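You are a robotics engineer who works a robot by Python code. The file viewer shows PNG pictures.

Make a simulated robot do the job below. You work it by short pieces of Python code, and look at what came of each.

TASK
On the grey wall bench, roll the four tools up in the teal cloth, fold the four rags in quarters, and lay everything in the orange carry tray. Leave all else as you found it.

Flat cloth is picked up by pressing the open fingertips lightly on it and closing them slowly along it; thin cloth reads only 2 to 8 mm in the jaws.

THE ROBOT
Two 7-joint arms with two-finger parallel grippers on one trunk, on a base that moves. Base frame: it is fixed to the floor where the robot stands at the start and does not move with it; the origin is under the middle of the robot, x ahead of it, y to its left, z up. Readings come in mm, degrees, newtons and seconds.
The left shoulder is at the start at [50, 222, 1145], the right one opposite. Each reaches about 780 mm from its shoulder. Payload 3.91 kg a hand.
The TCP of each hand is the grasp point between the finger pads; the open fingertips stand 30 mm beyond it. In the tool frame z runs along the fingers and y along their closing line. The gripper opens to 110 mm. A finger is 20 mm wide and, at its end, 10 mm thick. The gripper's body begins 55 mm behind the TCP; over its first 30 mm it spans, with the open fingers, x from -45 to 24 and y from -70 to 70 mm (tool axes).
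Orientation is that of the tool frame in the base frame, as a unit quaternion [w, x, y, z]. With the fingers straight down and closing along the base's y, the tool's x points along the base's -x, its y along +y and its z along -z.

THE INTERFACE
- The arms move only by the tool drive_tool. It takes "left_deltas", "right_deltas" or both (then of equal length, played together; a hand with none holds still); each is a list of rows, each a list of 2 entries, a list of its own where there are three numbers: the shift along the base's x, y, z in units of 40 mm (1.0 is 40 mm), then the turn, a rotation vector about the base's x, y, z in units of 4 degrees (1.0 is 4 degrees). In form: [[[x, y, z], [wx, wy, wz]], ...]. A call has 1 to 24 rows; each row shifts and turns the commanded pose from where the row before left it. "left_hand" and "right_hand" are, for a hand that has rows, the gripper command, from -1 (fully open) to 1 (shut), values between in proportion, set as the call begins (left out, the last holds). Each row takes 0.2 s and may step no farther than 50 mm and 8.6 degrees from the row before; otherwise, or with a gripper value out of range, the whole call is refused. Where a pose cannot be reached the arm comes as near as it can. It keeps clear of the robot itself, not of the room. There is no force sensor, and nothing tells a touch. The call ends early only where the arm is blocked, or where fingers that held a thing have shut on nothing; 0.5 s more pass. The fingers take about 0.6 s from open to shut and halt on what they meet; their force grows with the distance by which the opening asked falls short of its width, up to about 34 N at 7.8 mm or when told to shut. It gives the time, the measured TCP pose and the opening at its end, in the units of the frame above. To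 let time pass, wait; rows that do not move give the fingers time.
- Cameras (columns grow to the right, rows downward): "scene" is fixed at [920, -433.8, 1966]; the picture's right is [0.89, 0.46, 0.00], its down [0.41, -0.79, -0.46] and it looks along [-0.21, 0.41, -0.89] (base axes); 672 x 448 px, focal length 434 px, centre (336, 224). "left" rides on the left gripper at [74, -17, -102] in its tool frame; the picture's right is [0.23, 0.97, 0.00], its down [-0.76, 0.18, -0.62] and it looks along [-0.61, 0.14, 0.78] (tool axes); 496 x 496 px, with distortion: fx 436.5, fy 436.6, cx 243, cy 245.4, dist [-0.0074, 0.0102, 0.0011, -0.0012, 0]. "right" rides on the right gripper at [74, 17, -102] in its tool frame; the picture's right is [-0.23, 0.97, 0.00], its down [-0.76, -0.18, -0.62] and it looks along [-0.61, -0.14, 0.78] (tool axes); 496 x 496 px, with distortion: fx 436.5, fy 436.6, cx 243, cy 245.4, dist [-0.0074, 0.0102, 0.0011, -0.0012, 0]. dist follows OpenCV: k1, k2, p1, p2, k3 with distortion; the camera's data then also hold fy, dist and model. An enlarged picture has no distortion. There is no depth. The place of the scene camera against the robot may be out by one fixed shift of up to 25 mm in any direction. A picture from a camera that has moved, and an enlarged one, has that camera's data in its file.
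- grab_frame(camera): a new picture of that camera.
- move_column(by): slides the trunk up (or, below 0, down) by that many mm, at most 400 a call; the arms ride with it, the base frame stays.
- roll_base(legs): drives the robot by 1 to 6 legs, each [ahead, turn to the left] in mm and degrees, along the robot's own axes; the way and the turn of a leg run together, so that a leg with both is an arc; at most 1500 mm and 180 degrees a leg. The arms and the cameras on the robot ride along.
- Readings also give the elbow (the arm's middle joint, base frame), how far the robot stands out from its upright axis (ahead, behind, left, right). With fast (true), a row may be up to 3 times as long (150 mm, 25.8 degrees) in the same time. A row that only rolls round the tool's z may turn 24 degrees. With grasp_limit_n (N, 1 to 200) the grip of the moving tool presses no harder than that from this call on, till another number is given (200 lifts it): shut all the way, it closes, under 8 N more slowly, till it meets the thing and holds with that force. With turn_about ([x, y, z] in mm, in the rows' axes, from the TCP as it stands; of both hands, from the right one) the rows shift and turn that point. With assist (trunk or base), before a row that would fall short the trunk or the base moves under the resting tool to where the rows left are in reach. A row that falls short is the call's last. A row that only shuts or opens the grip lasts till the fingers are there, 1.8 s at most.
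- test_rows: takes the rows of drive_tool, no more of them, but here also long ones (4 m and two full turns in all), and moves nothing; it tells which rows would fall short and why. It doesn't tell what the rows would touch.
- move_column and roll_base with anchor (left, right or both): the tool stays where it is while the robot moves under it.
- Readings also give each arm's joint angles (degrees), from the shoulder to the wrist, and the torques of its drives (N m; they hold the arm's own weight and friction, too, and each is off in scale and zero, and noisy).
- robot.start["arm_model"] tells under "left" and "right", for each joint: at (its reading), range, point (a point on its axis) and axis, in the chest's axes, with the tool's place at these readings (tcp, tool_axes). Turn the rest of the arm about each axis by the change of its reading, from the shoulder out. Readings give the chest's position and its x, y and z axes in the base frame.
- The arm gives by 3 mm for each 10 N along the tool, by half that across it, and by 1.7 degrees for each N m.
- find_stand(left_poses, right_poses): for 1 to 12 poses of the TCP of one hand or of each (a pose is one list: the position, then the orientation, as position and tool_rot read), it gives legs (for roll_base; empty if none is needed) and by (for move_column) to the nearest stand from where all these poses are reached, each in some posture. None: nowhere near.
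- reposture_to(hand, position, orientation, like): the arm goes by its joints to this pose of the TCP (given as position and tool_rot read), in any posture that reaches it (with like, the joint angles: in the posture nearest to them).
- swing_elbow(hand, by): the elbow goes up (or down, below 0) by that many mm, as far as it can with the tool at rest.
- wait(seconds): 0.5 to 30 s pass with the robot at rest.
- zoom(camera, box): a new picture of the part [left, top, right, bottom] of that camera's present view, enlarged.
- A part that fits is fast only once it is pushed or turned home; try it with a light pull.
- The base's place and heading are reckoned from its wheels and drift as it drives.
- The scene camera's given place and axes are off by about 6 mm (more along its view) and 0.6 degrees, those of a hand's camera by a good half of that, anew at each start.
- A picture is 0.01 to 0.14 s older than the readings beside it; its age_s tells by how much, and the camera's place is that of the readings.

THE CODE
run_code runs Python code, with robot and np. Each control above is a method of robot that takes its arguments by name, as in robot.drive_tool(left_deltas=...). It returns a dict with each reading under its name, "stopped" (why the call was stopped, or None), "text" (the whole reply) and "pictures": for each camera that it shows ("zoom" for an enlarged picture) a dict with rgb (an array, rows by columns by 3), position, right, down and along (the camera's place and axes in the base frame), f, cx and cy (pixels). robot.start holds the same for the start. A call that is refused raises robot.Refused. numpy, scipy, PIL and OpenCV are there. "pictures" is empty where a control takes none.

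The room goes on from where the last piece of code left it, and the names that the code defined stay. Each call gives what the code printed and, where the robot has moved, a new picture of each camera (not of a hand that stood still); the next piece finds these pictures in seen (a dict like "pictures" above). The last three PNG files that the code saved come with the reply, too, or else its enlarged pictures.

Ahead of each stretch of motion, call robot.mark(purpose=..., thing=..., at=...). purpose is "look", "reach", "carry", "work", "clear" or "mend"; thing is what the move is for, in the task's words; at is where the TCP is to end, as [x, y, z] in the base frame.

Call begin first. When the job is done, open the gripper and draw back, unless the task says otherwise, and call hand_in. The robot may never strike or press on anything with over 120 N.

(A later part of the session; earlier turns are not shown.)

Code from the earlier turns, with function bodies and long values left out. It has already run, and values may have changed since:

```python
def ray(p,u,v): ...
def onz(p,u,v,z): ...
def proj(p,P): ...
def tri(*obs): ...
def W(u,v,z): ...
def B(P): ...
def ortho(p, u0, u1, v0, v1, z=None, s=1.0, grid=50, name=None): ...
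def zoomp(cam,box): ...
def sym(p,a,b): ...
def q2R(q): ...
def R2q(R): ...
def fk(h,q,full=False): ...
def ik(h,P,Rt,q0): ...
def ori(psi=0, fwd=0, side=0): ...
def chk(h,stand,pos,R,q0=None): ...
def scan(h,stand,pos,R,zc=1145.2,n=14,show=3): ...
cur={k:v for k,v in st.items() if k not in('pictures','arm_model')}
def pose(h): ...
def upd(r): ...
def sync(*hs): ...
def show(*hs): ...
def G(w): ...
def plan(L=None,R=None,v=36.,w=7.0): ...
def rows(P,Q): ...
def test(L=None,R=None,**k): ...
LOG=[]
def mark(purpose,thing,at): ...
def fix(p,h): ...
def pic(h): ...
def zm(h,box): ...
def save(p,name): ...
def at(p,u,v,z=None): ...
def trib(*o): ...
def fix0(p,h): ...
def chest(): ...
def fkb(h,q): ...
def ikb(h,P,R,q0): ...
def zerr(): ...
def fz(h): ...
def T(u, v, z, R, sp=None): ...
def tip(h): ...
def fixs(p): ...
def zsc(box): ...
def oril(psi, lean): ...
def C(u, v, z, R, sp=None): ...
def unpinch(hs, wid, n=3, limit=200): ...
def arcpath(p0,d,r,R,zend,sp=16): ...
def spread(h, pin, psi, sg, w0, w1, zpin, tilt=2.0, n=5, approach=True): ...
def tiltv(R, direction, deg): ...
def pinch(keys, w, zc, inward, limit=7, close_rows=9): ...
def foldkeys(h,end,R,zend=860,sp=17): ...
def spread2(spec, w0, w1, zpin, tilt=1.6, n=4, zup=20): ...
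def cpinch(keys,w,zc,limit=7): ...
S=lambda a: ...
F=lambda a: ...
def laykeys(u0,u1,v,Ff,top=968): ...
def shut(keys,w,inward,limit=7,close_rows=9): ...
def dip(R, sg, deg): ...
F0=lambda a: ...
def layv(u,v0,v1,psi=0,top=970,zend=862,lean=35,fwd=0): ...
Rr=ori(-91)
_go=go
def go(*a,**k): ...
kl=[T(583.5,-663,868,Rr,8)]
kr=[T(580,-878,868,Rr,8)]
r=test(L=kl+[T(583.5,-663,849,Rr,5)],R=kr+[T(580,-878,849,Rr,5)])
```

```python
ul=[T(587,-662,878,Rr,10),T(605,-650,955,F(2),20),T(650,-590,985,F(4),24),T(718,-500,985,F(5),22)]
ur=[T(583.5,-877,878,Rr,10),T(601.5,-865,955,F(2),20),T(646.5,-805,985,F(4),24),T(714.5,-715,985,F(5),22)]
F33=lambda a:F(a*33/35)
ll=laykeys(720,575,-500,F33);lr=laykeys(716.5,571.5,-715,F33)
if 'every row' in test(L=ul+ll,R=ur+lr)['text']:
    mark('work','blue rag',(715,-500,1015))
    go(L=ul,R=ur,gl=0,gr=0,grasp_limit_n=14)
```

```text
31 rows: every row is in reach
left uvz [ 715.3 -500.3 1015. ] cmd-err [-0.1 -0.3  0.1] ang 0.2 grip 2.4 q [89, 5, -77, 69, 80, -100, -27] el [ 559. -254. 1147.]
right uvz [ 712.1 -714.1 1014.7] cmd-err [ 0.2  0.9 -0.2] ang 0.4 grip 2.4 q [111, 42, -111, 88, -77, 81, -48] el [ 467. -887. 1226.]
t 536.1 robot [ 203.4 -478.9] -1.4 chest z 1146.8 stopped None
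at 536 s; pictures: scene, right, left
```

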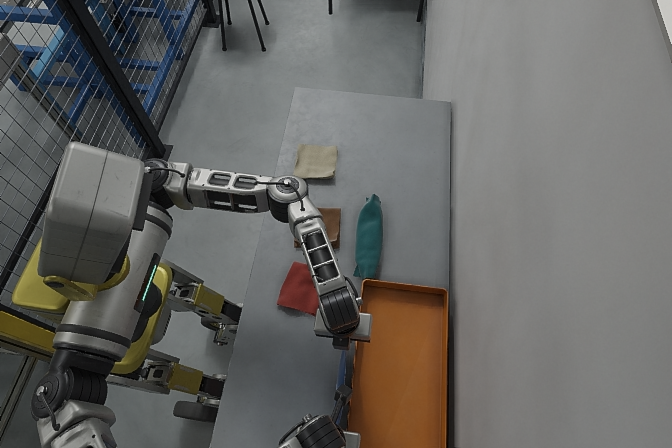

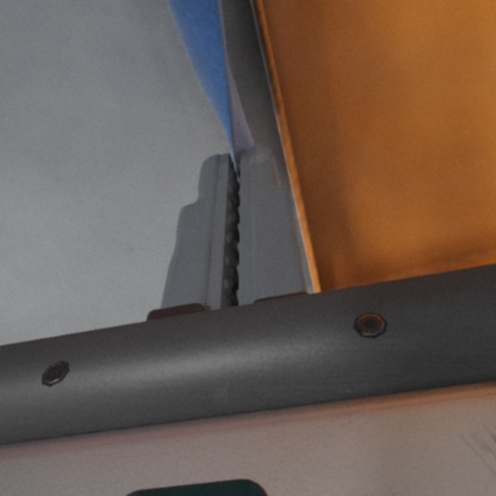

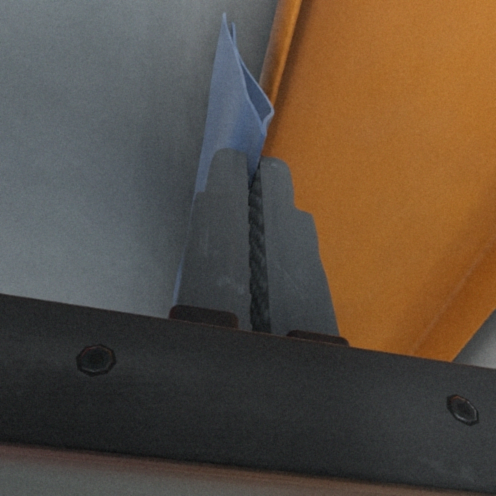

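```python
mark('work','blue rag',(558,-500,886))
go(L=ll,R=lr,gl=0,gr=0,grasp_limit_n=14)
s=zsc([230,310,370,448]);ortho(s,500,760,-770,-430,z=852,s=2.5,name='c.png')
```

```text
left uvz [ 558.3 -500.3  886.5] cmd-err [-0.3 -0.3  0.3] ang 0.4 grip 2.4 q [77, 10, -101, 120, 42, -98, 21] el [ 549. -229. 1075.]
right uvz [ 555.3 -714.   886.3] cmd-err [0.1 1.  0.1] ang 0.3 grip 2.4 q [97, 68, -126, 142, -149, 66, 2] el [ 372. -971. 1150.]
t 540.4 robot [ 203.3 -479. ] -1.4 chest z 1146.9 stopped None
at 540 s; pictures: scene, right, left, c.png
```

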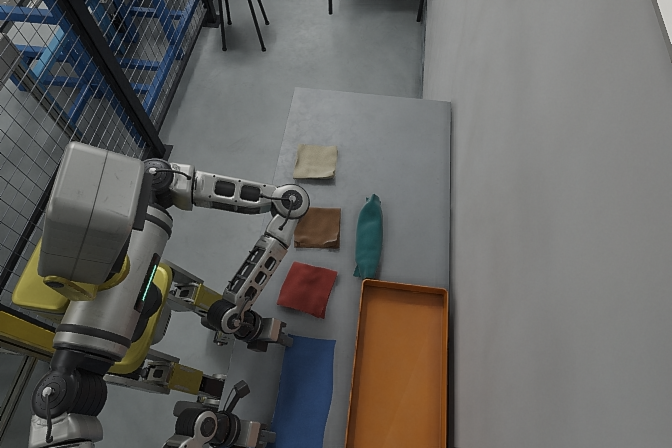

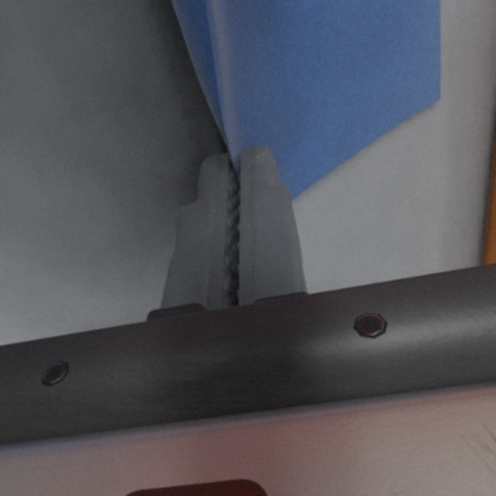

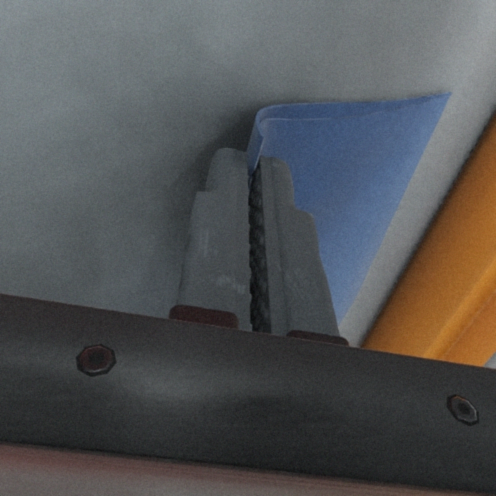

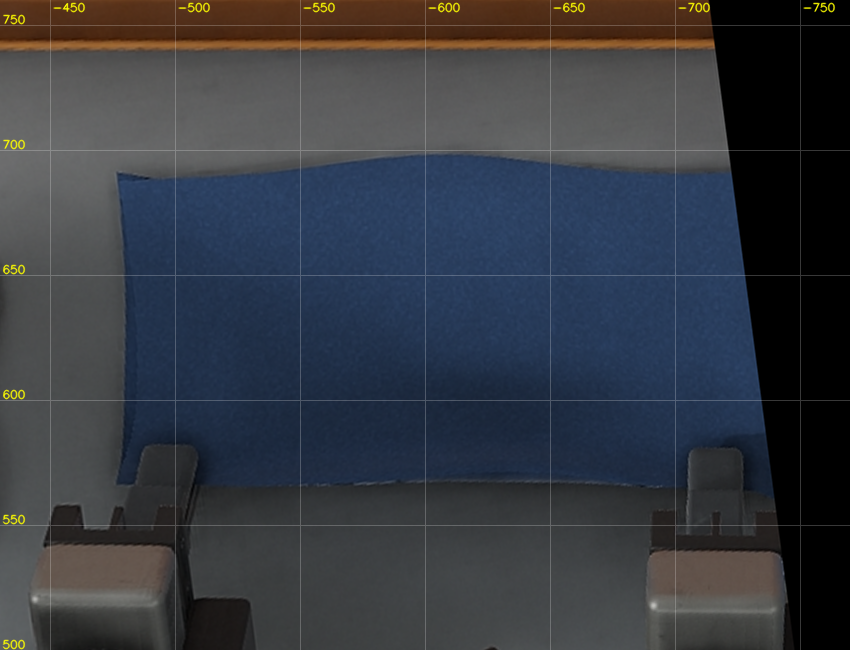

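```python
mark('clear','blue rag',(540,-715,920))
go(L=[T(568,-500,871,F(30),4)],R=[T(564.5,-715,871,F(30),4)],gl=34,gr=34,grasp_limit_n=200,quiet=True)
kl=[T(548,-500,893,F(22),14),T(555,-440,940,ori(-62,8),26),T(560,-230,960,ori(0))]
kr=[T(544.5,-715,893,F(22),14),T(570,-690,935,ori(-62,8),26),T(628,-611,925,ori(0))]
if 'every row' in test(L=kl,R=kr)['text']:
    mark('reach','blue rag',(630,-611,955))
    go(L=kl,R=kr,gl=38,gr=38)
    p=pic('right');ortho(p,500,1000,-950,-430,z=852,s=1.6,name='a.png')
    s=zsc([230,310,370,448]);ortho(s,500,760,-770,-430,z=852,s=2.5,name='c.png')
```

```text
16 rows: every row is in reach
left uvz [ 560.1 -230.   990.5] cmd-err [ 0.1 -0.   0.5] ang 0.1 grip 37.4 q [80, 66, -72, 126, 92, -100, 60] el [ 403.    7. 1131.]
right uvz [ 628.9 -610.4  954.7] cmd-err [ 0.9  0.6 -0.3] ang 0.1 grip 38.4 q [105, 35, -109, 105, -81, 77, -114] el [ 495. -858. 1208.]
t 545.3 robot [ 203.3 -479. ] -1.4 chest z 1147.9 stopped None
at 545 s; pictures: scene, right, left, a.png, c.png
```

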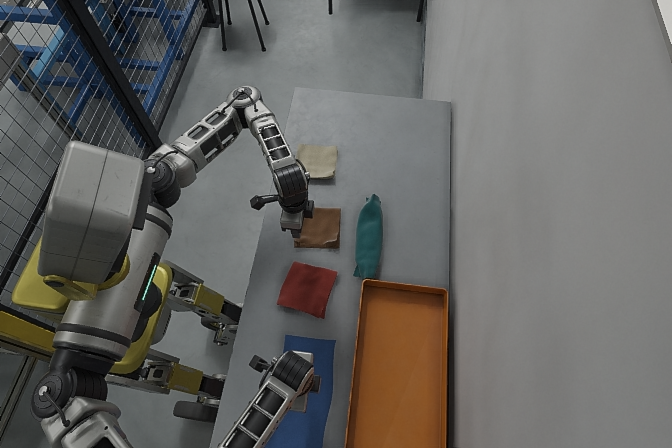

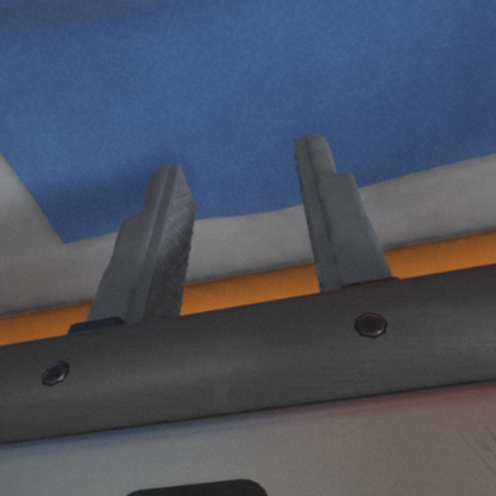

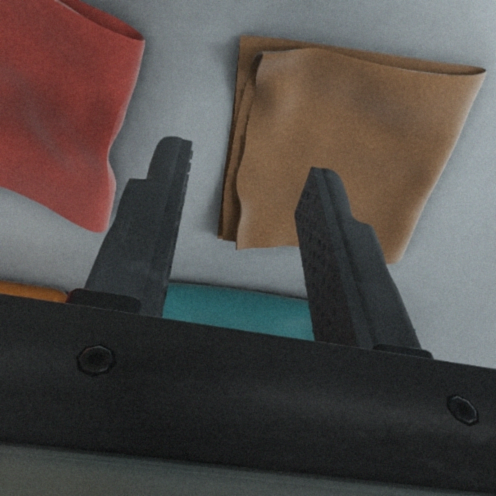

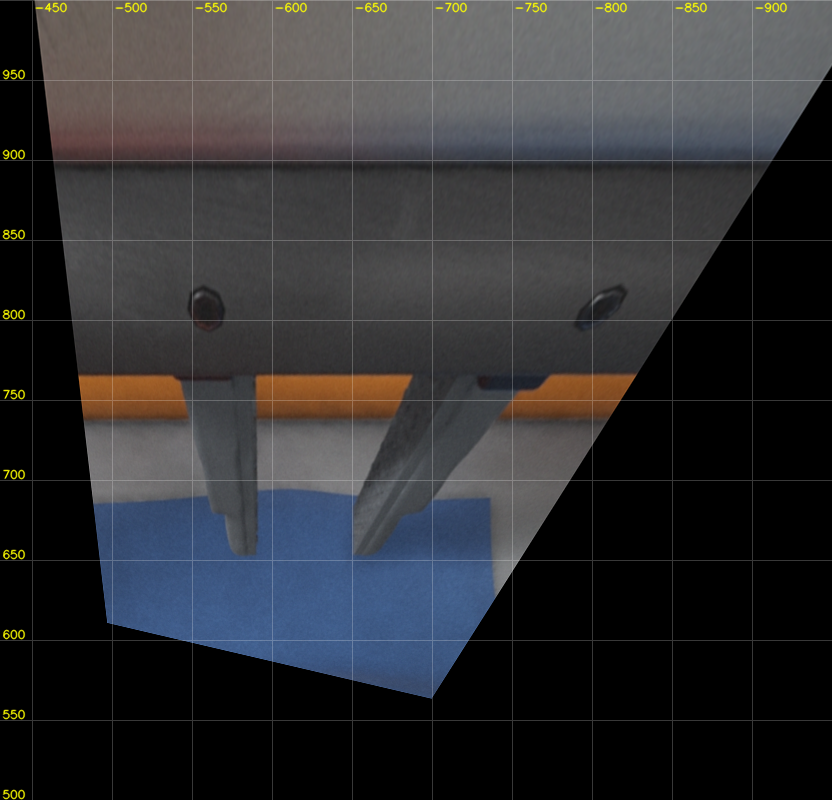

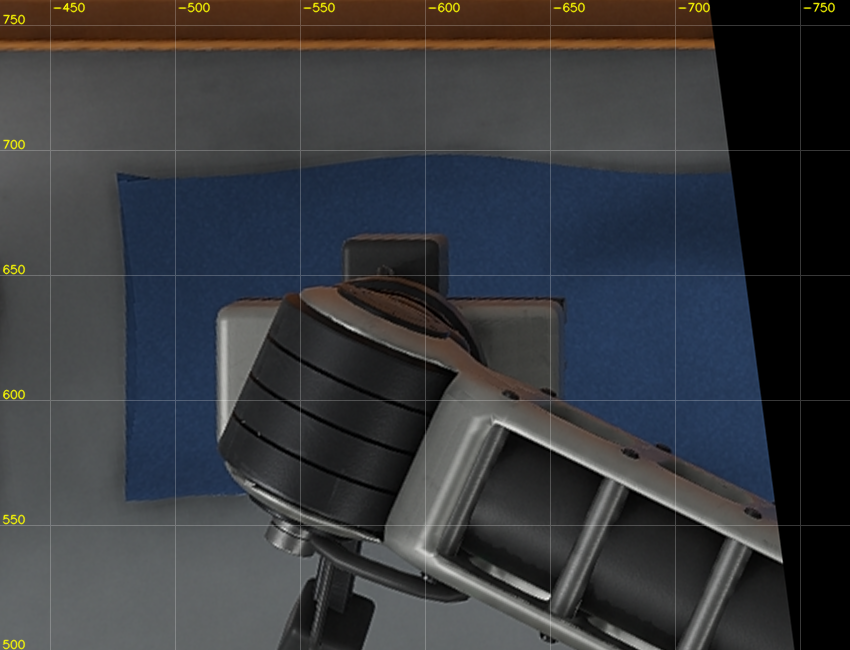

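```python
sync('right');RL=ori(-0.5)
mark('reach','blue rag',(629,-610.5,880))
go(R=[T(629,-610.5,860,RL,20),T(629,-610.5,848.2,RL,4)],gr=38,grasp_limit_n=200,quiet=True);print(tip('right'))
go(R=[(None,None)],gr=0,grasp_limit_n=7,quiet=True);print(cur['right_grip_width'])
if cur['right_grip_width']>6: go(R=[(None,None)],gr=0,grasp_limit_n=12,quiet=True);print(cur['right_grip_width'])
s=zsc([230,310,370,448]);ortho(s,500,760,-770,-430,z=852,s=2.5,name='c.png')
```

```text
[ 628.6 -610.1  851.5]
1.9
at 550 s; pictures: scene, right, c.png
```

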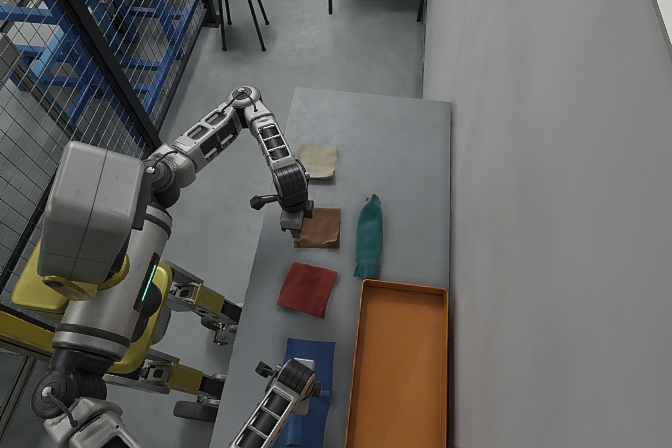

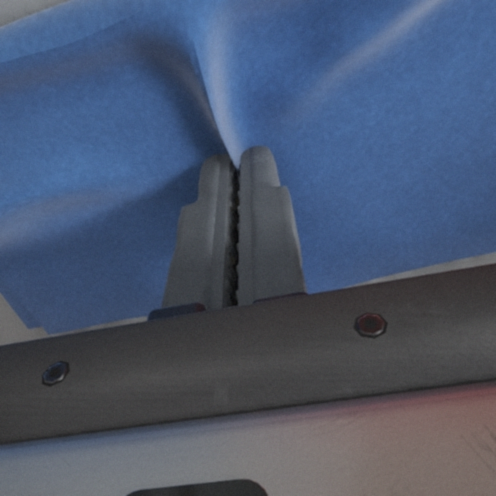

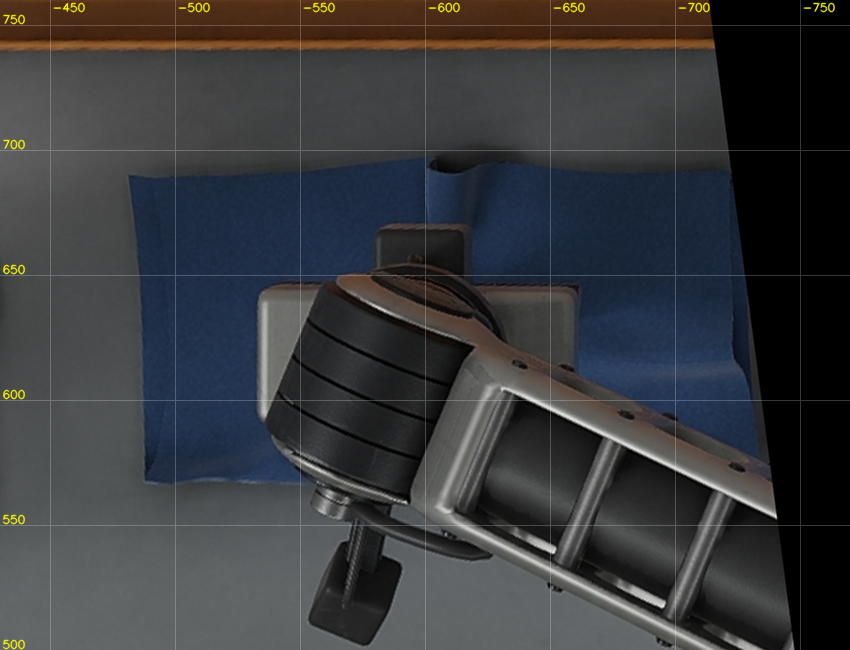

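```python
mark('mend','blue rag',(629,-610.5,880))
go(R=[(None,None)],gr=20,grasp_limit_n=200,quiet=True)
go(R=[(None,None)],gr=38,quiet=True);print(cur['right_grip_width'])
s=zsc([230,310,370,448]);ortho(s,540,720,-770,-450,z=852,s=2.5,name='a.png')
go(R=[(None,None)],gr=22,grasp_limit_n=25,quiet=True);print(cur['right_grip_width'])
s=zsc([230,310,370,448]);ortho(s,540,720,-770,-450,z=852,s=2.5,name='c.png')
```

```text
37.0
20.9
at 552 s; pictures: scene, right, a.png, c.png
```

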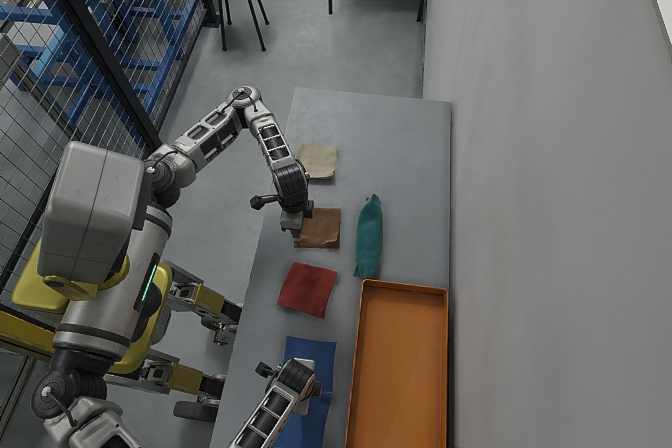

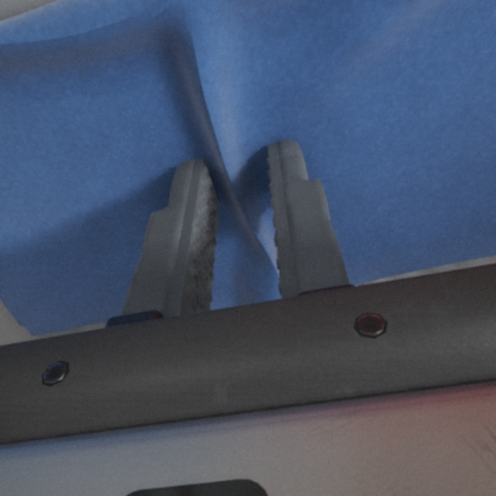

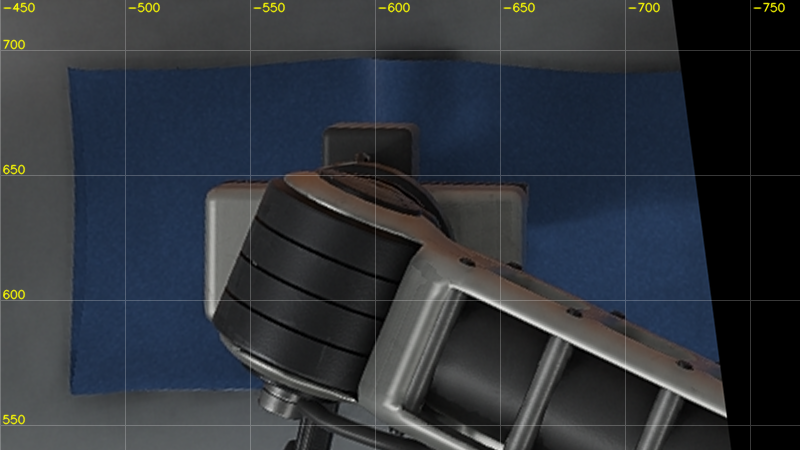

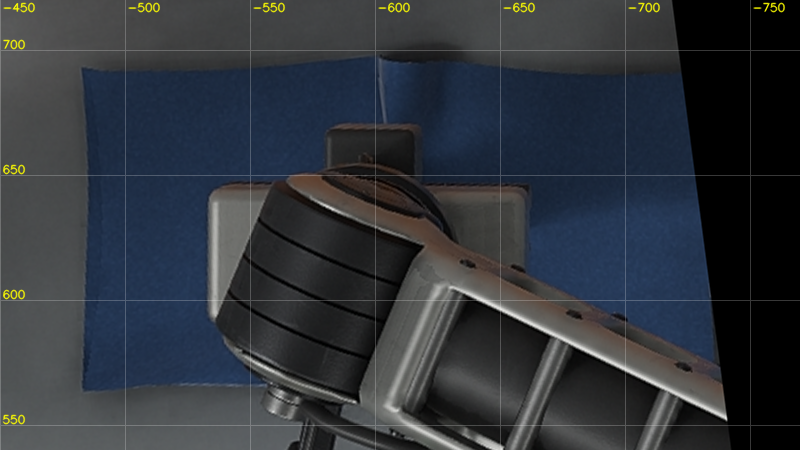

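```python
go(R=[(None,None)],gr=0,grasp_limit_n=20,quiet=True);print(cur['right_grip_width'])
s=zsc([230,310,370,448]);ortho(s,540,720,-770,-450,z=852,s=2.5,name='c.png')
s=zsc([300,365,350,415]);save(s,'a.png')
```

```text
2.2
at 553 s; pictures: scene, right, c.png, a.png
```

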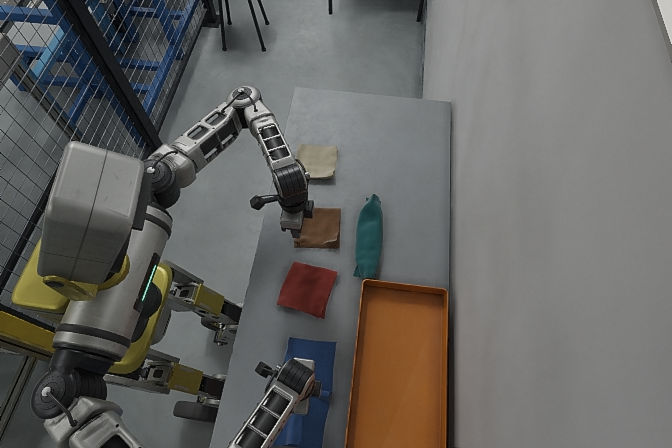

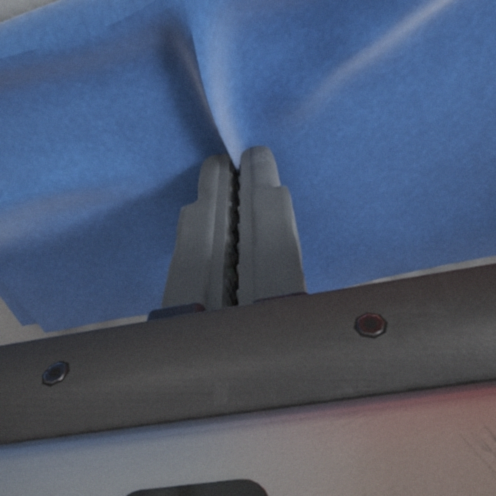

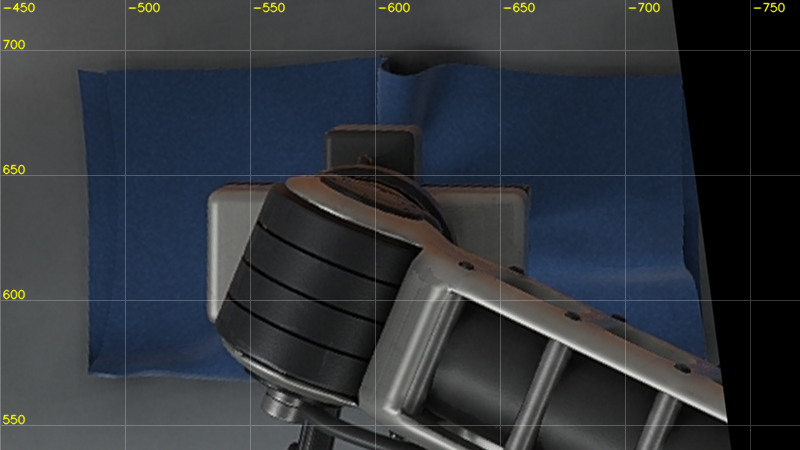

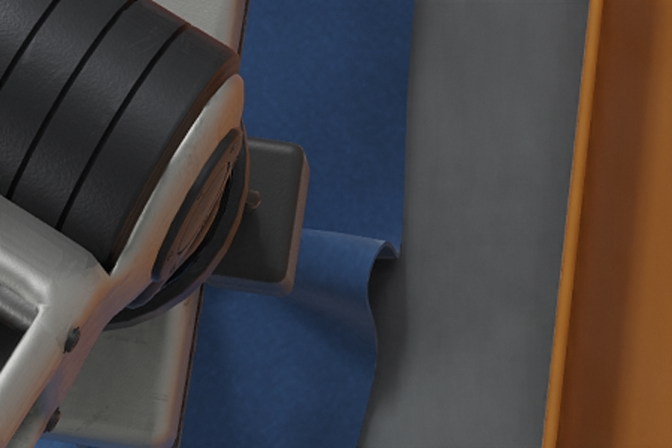

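```python
go(R=[(None,None)],gr=20,grasp_limit_n=200,quiet=True)
go(R=[(None,None)],gr=36,quiet=True)
go(R=[T(629,-610.5,864,RL,8)],gr=36,quiet=True)
go(R=[T(629,-610,866,RL,1),T(629,-610,858,RL,8),T(629,-610,848.2,RL,4)],gr=69,quiet=True);print(tip('right'),cur['right_grip_width'])
go(R=[(None,None)],gr=50,grasp_limit_n=25,quiet=True)
go(R=[(None,None)],gr=32,quiet=True);print(cur['right_grip_width'])
s=zsc([230,310,370,448]);ortho(s,540,720,-770,-450,z=852,s=2.5,name='c.png')
s=zsc([300,365,350,415]);save(s,'a.png')
```

```text
[ 628.6 -610.1  851.5] 68.9
31.2
at 559 s; pictures: scene, right, c.png, a.png
```

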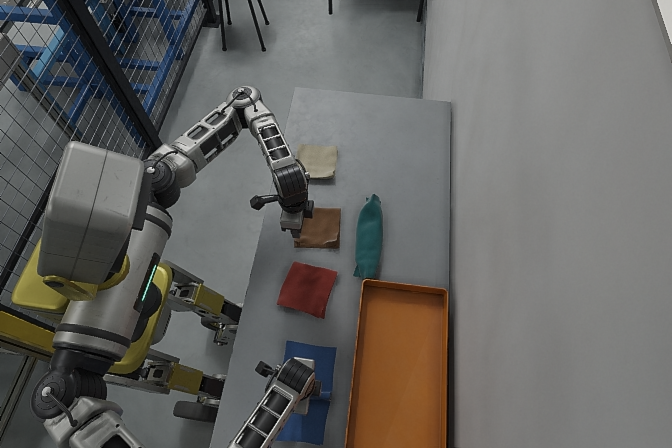

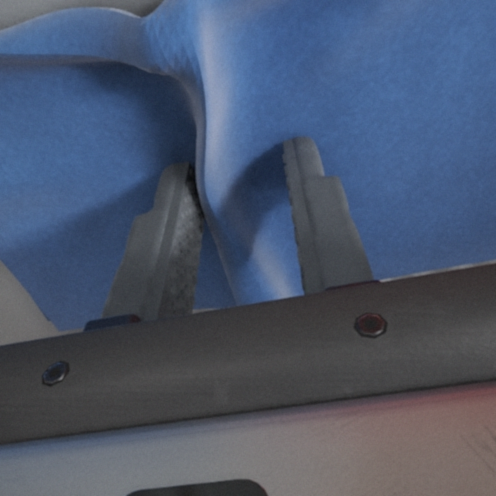

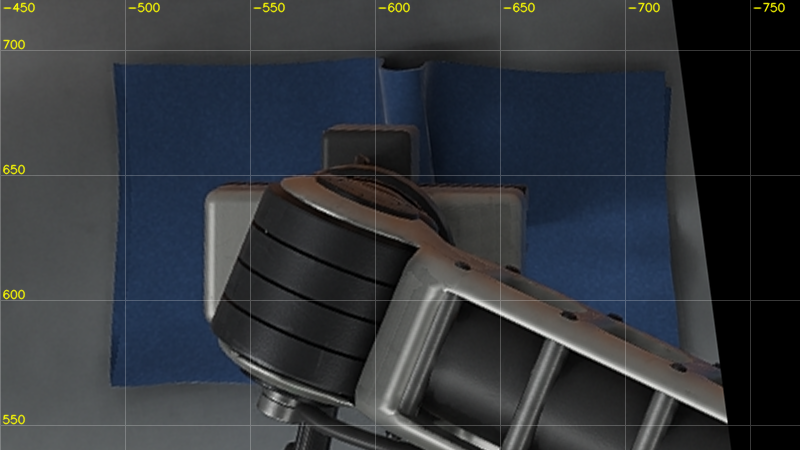

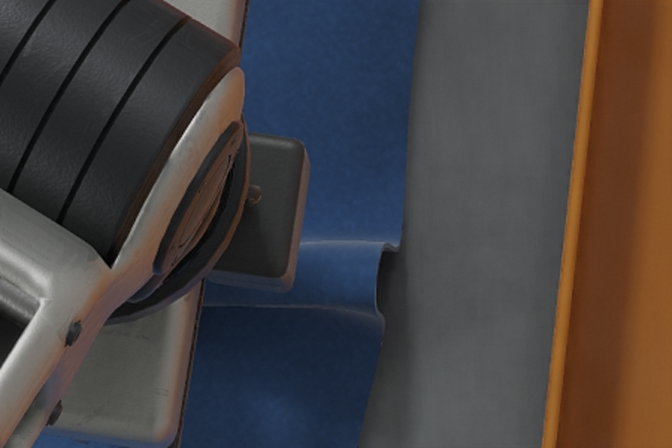

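```python
go(R=[(None,None)],gr=0,grasp_limit_n=7,quiet=True);print(cur['right_grip_width'])
go(R=[T(629,-610,850.4,RL,1.2)],gr=0,grasp_limit_n=30,quiet=True);print(cur['right_grip_width'])
s=zsc([230,310,370,448]);ortho(s,540,720,-770,-450,z=852,s=2.5,name='c.png')
s=zsc([300,365,350,415]);save(s,'a.png')
```

```text
12.5
3.1
at 562 s; pictures: scene, right, c.png, a.png
```

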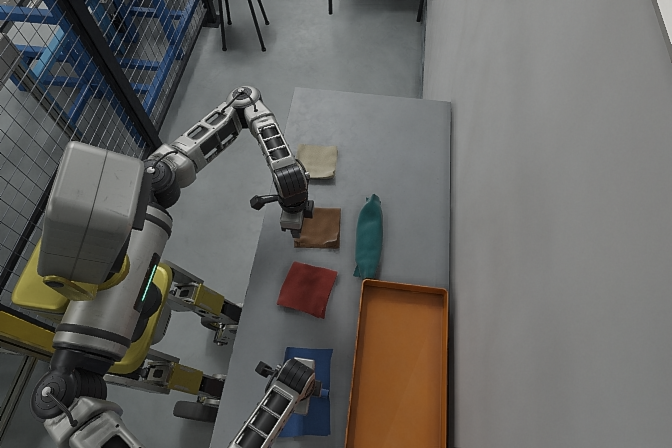

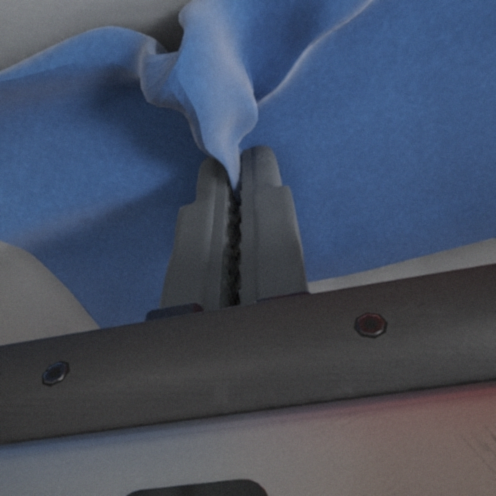

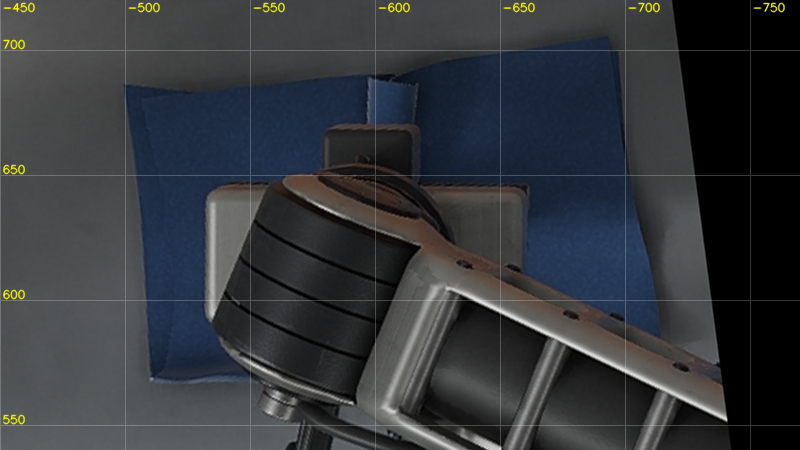

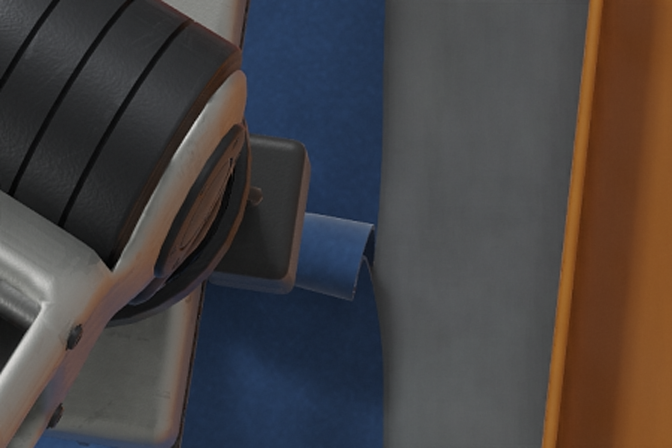

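```python
mark('work','blue rag',(629,-610,1005))
go(R=[T(629,-610,855,RL,3),T(629,-610,915,RL,11)],gr=0,grasp_limit_n=30,quiet=True);print(cur['right_grip_width'])
s=zsc([250,330,370,448]);save(s,'a.png')
```

```text
3.1
at 564 s; pictures: scene, right, a.png
```

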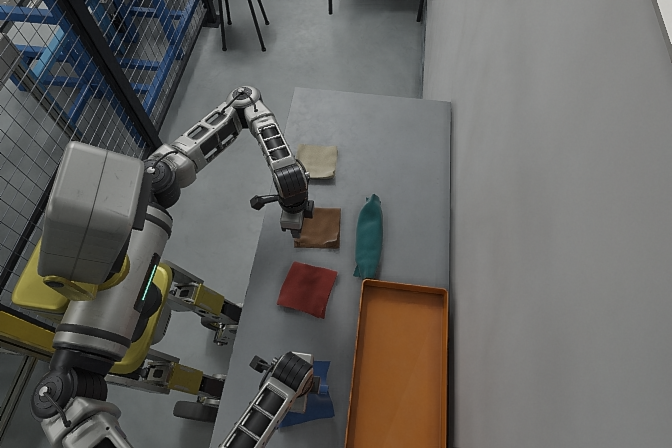

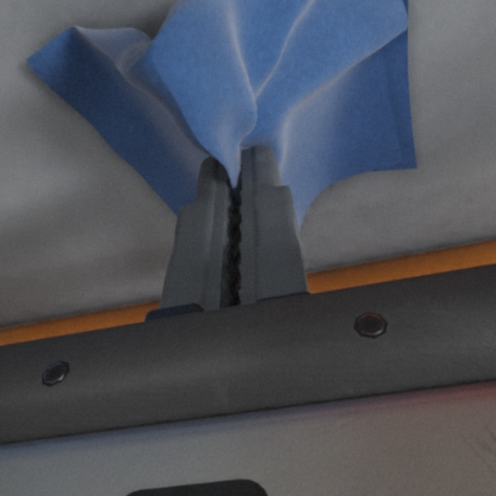

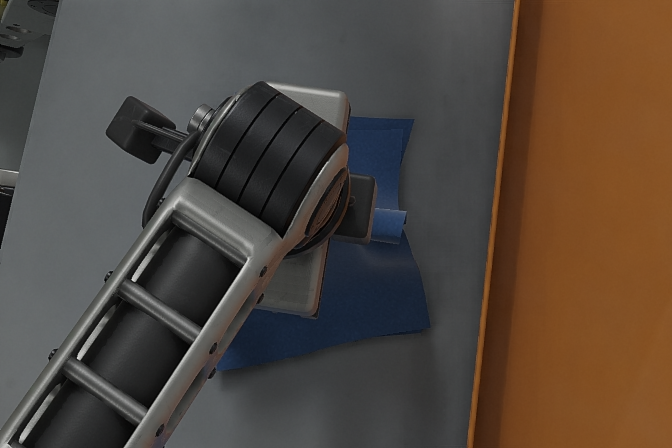

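```python
go(R=[T(629,-610,980,RL,14)],gr=0,quiet=True);print(cur['right_grip_width'])
s=zsc([250,330,370,448]);save(s,'a.png')
```

```text
3.1
at 566 s; pictures: scene, right, a.png
```

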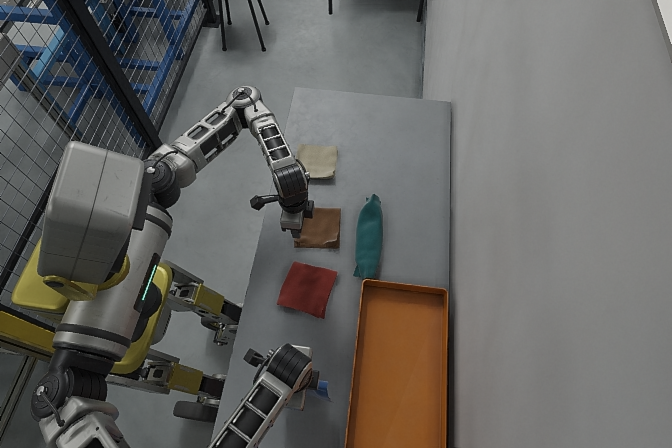

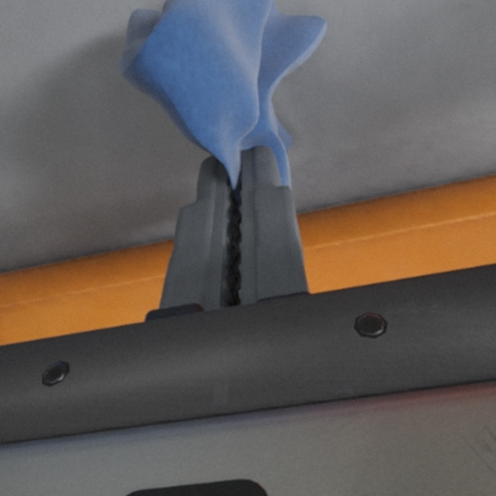

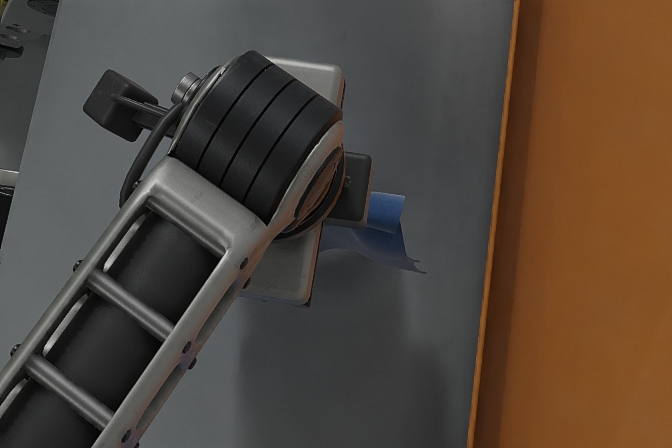

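```python
mark('carry','blue rag',(850,-770,1050))
go(R=[T(640,-680,1020,ori(0),24)],gr=0,quiet=True)
r=upd(robot.roll_base(legs=[[104,1.4]]));sync();print(r['stopped']);show()
k=[T(835,-770,1020,ori(0),24)]
if 'every row' in test(R=k)['text']:
    go(R=k,gr=0)
    p=pic('right');save(p,'b.png');ortho(p,700,1020,-1000,-560,z=853,s=1.8,name='a.png')
```

```text
None
left uvz [ 657.1 -224.1  990.6] cmd-err [0. 0. 0.] ang 0.0 grip 37.4 q [80, 66, -72, 126, 92, -100, 60] el [ 495.    9. 1131.]
right uvz [ 746.3 -672.2 1050.1] cmd-err [0. 0. 0.] ang 0.0 grip 3.1 q [114, 45, -104, 102, -73, 90, -126] el [ 565. -896. 1234.]
t 569.2 robot [ 307.9 -476.9] -0.1 chest z 1147.9 stopped None
6 rows: every row is in reach
right uvz [ 835.4 -770.5 1049.5] cmd-err [ 0.4 -0.5 -0.5] ang 0.2 grip 3.1 q [109, 44, -104, 74, -77, 93, -151] el [ 574. -892. 1218.]
t 571.2 robot [ 308.3 -476.9] -0.1 chest z 1147.9 stopped None
at 572 s; pictures: scene, right, left, b.png, a.png
```

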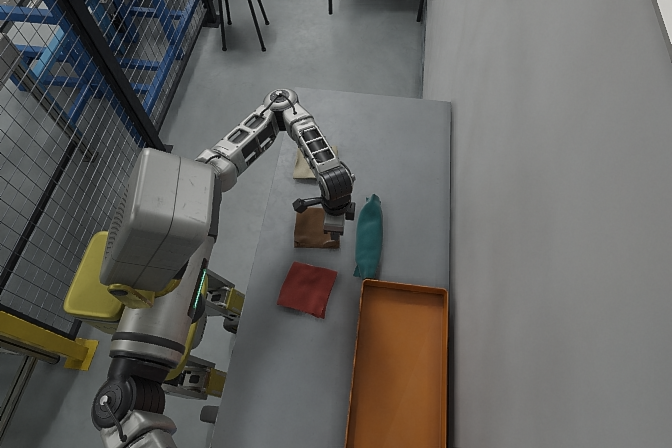

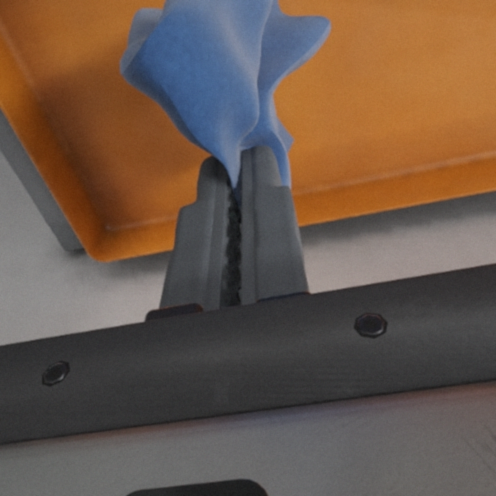

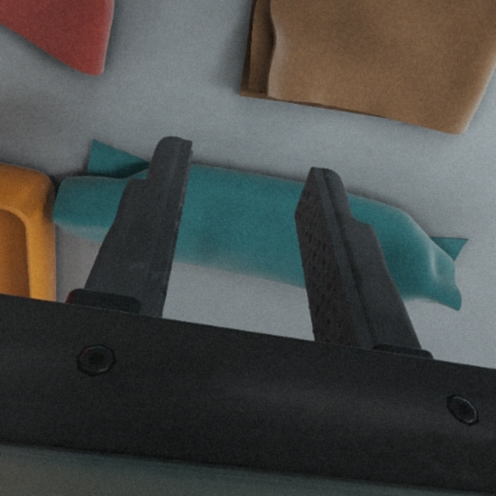

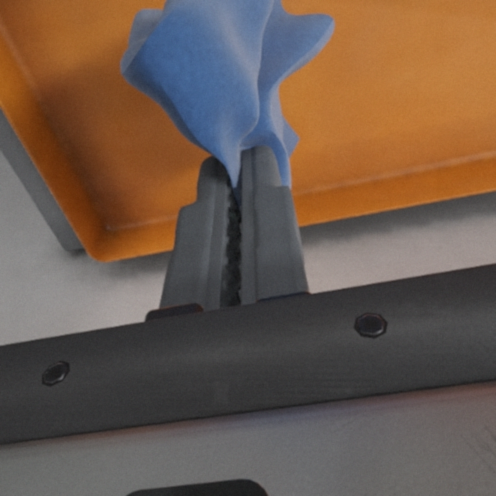

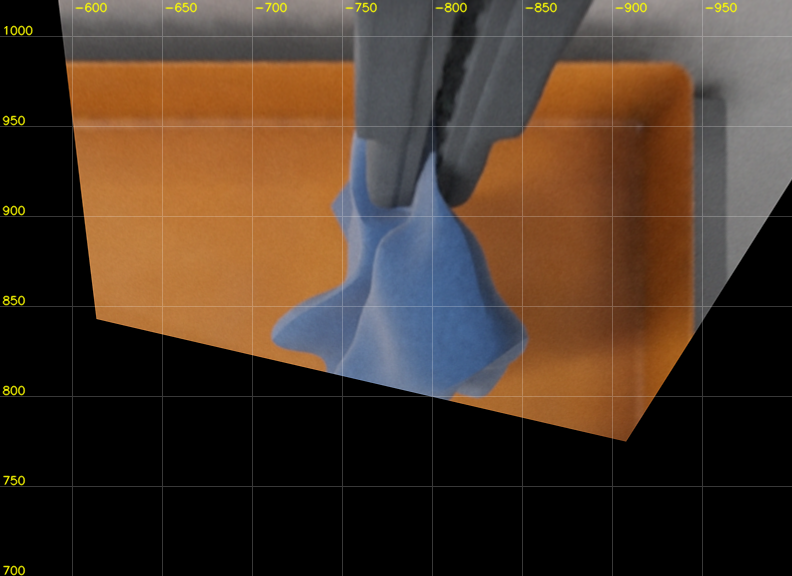

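```python
ks=[T(835,-880,1000,ori(0),24)]+layv(835,-888,-772,top=956,zend=865,lean=38)
r=test(R=ks)
```

```text
20 rows: every row is in reach
at 574 s; pictures: scene
```

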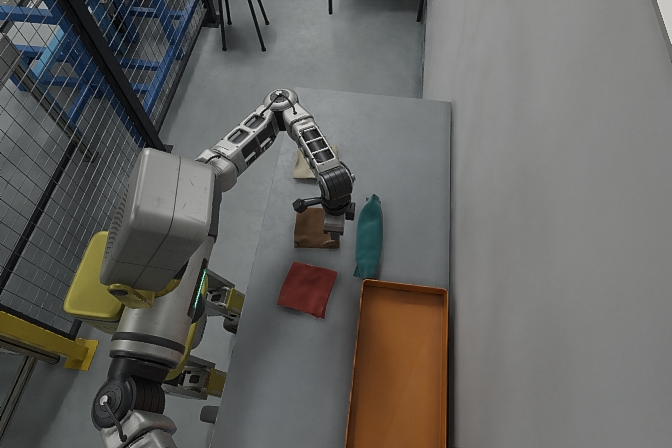

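```python
S=lambda a:ori(0,0,-a)
ks=[T(835,-882,1000,ori(0),24),T(835,-890,962,S(6),12),T(835,-862,950,S(14),12),T(835,-835,932,S(22),14),T(835,-806,905,S(31),15),T(835,-782,881,S(38),13),T(835,-762,865,S(38),9)]
if 'every row' in test(R=ks)['text']:
    mark('carry','blue rag',(835,-744,889))
    go(R=ks,gr=0)
    p=pic('right');ortho(p,720,980,-940,-680,z=855,s=2.8,name='a.png')
```

```text
23 rows: every row is in reach
right uvz [ 836.2 -743.1  888.7] cmd-err [1.2 0.4 0.1] ang 0.3 grip 3.1 q [95, 23, -121, 73, -102, 92, -129] el [ 638. -799. 1161.]
t 578.5 robot [ 308.3 -476.9] -0.1 chest z 1147.9 stopped None
at 579 s; pictures: scene, right, a.png
```

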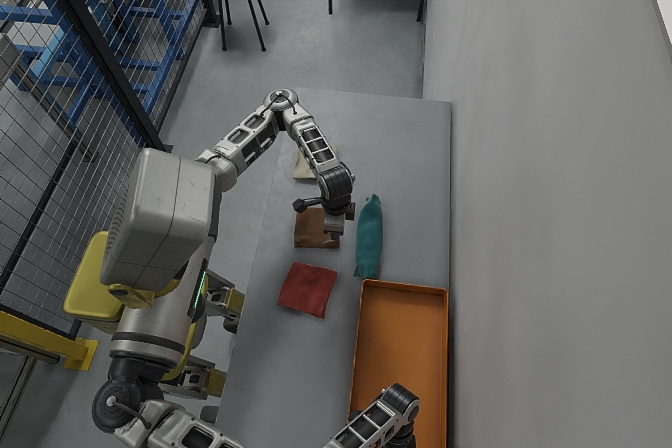

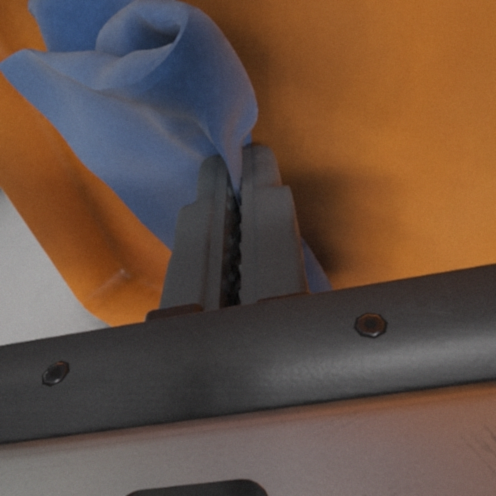

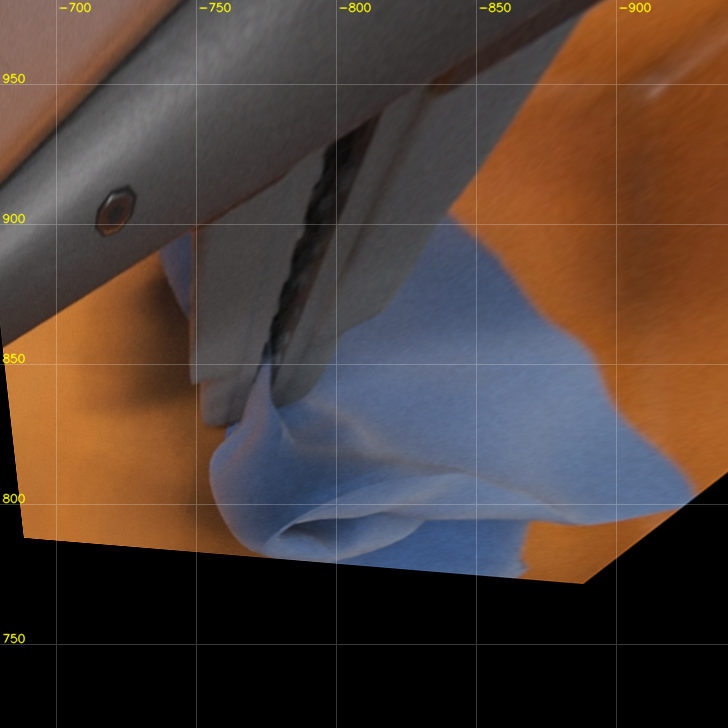

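```python
mark('clear','blue rag',(810,-760,1030))
go(R=[T(835,-754,876,S(38),4)],gr=36,grasp_limit_n=200,quiet=True)
go(R=[T(835,-718,908,S(34),14),T(820,-725,965,S(20),22),T(815,-760,1000,S(8),22)],gr=38)
p=pic('right');ortho(p,720,980,-940,-680,z=857,s=2.8,name='a.png')
```

```text
right uvz [ 815.9 -755.4 1030.6] cmd-err [0.9 0.4 0.9] ang 0.2 grip 36.2 q [108, 44, -104, 83, -83, 95, -142] el [ 576. -891. 1214.]
t 582.0 robot [ 308.3 -476.9] -0.1 chest z 1147.9 stopped None
at 582 s; pictures: scene, right, a.png
```

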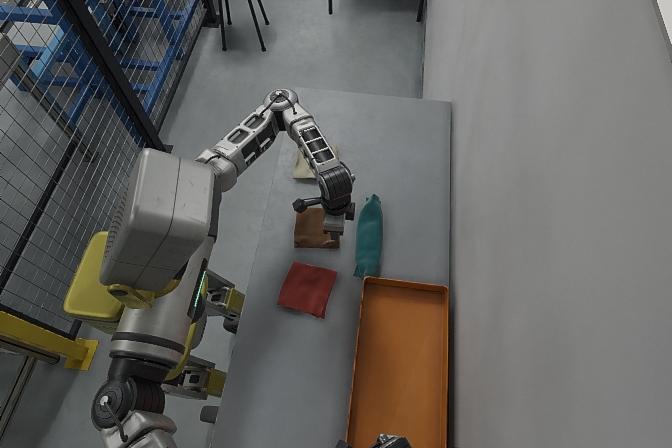

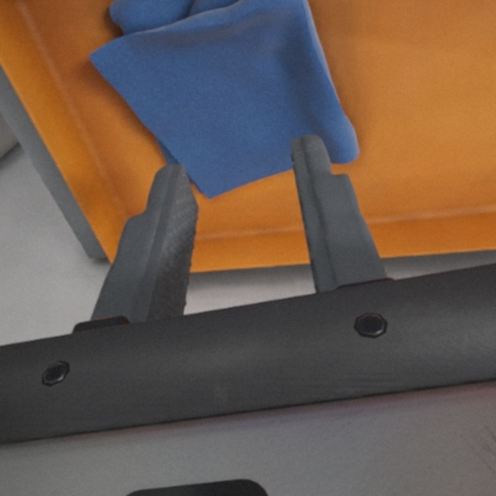

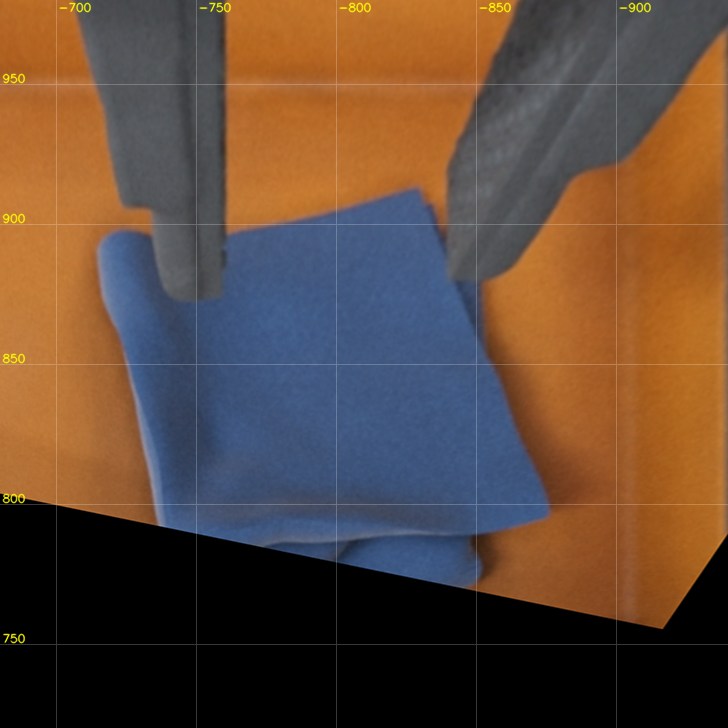

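```python
sync()
mark('reach','teal cloth roll',(754,-285,980))
go(R=[T(800,-640,1005,ori(-88))],L=[T(700,-130,965,ori(-60))],gl=90,gr=38)
p=pic('right');ortho(p,720,980,-940,-640,z=857,s=2.8,name='a.png')
s=zsc([335,180,460,300]);save(s,'b.png');ortho(s,680,980,-380,-20,z=860,s=2.2,name='c.png')
```

```text
left uvz [ 699.  -130.8  995.9] cmd-err [-1.  -0.8  0.9] ang 0.2 grip 89.5 q [78, 74, -69, 111, 90, -100, -23] el [ 461.   25. 1134.]
right uvz [ 799.5 -640.7 1033.9] cmd-err [-0.5 -0.7 -1.1] ang 0.0 grip 36.2 q [110, 34, -105, 87, -73, 88, -42] el [ 602. -850. 1231.]
t 585.7 robot [ 308.3 -476.9] -0.1 chest z 1148.0 stopped None
at 586 s; pictures: scene, right, left, a.png, b.png, c.png
```

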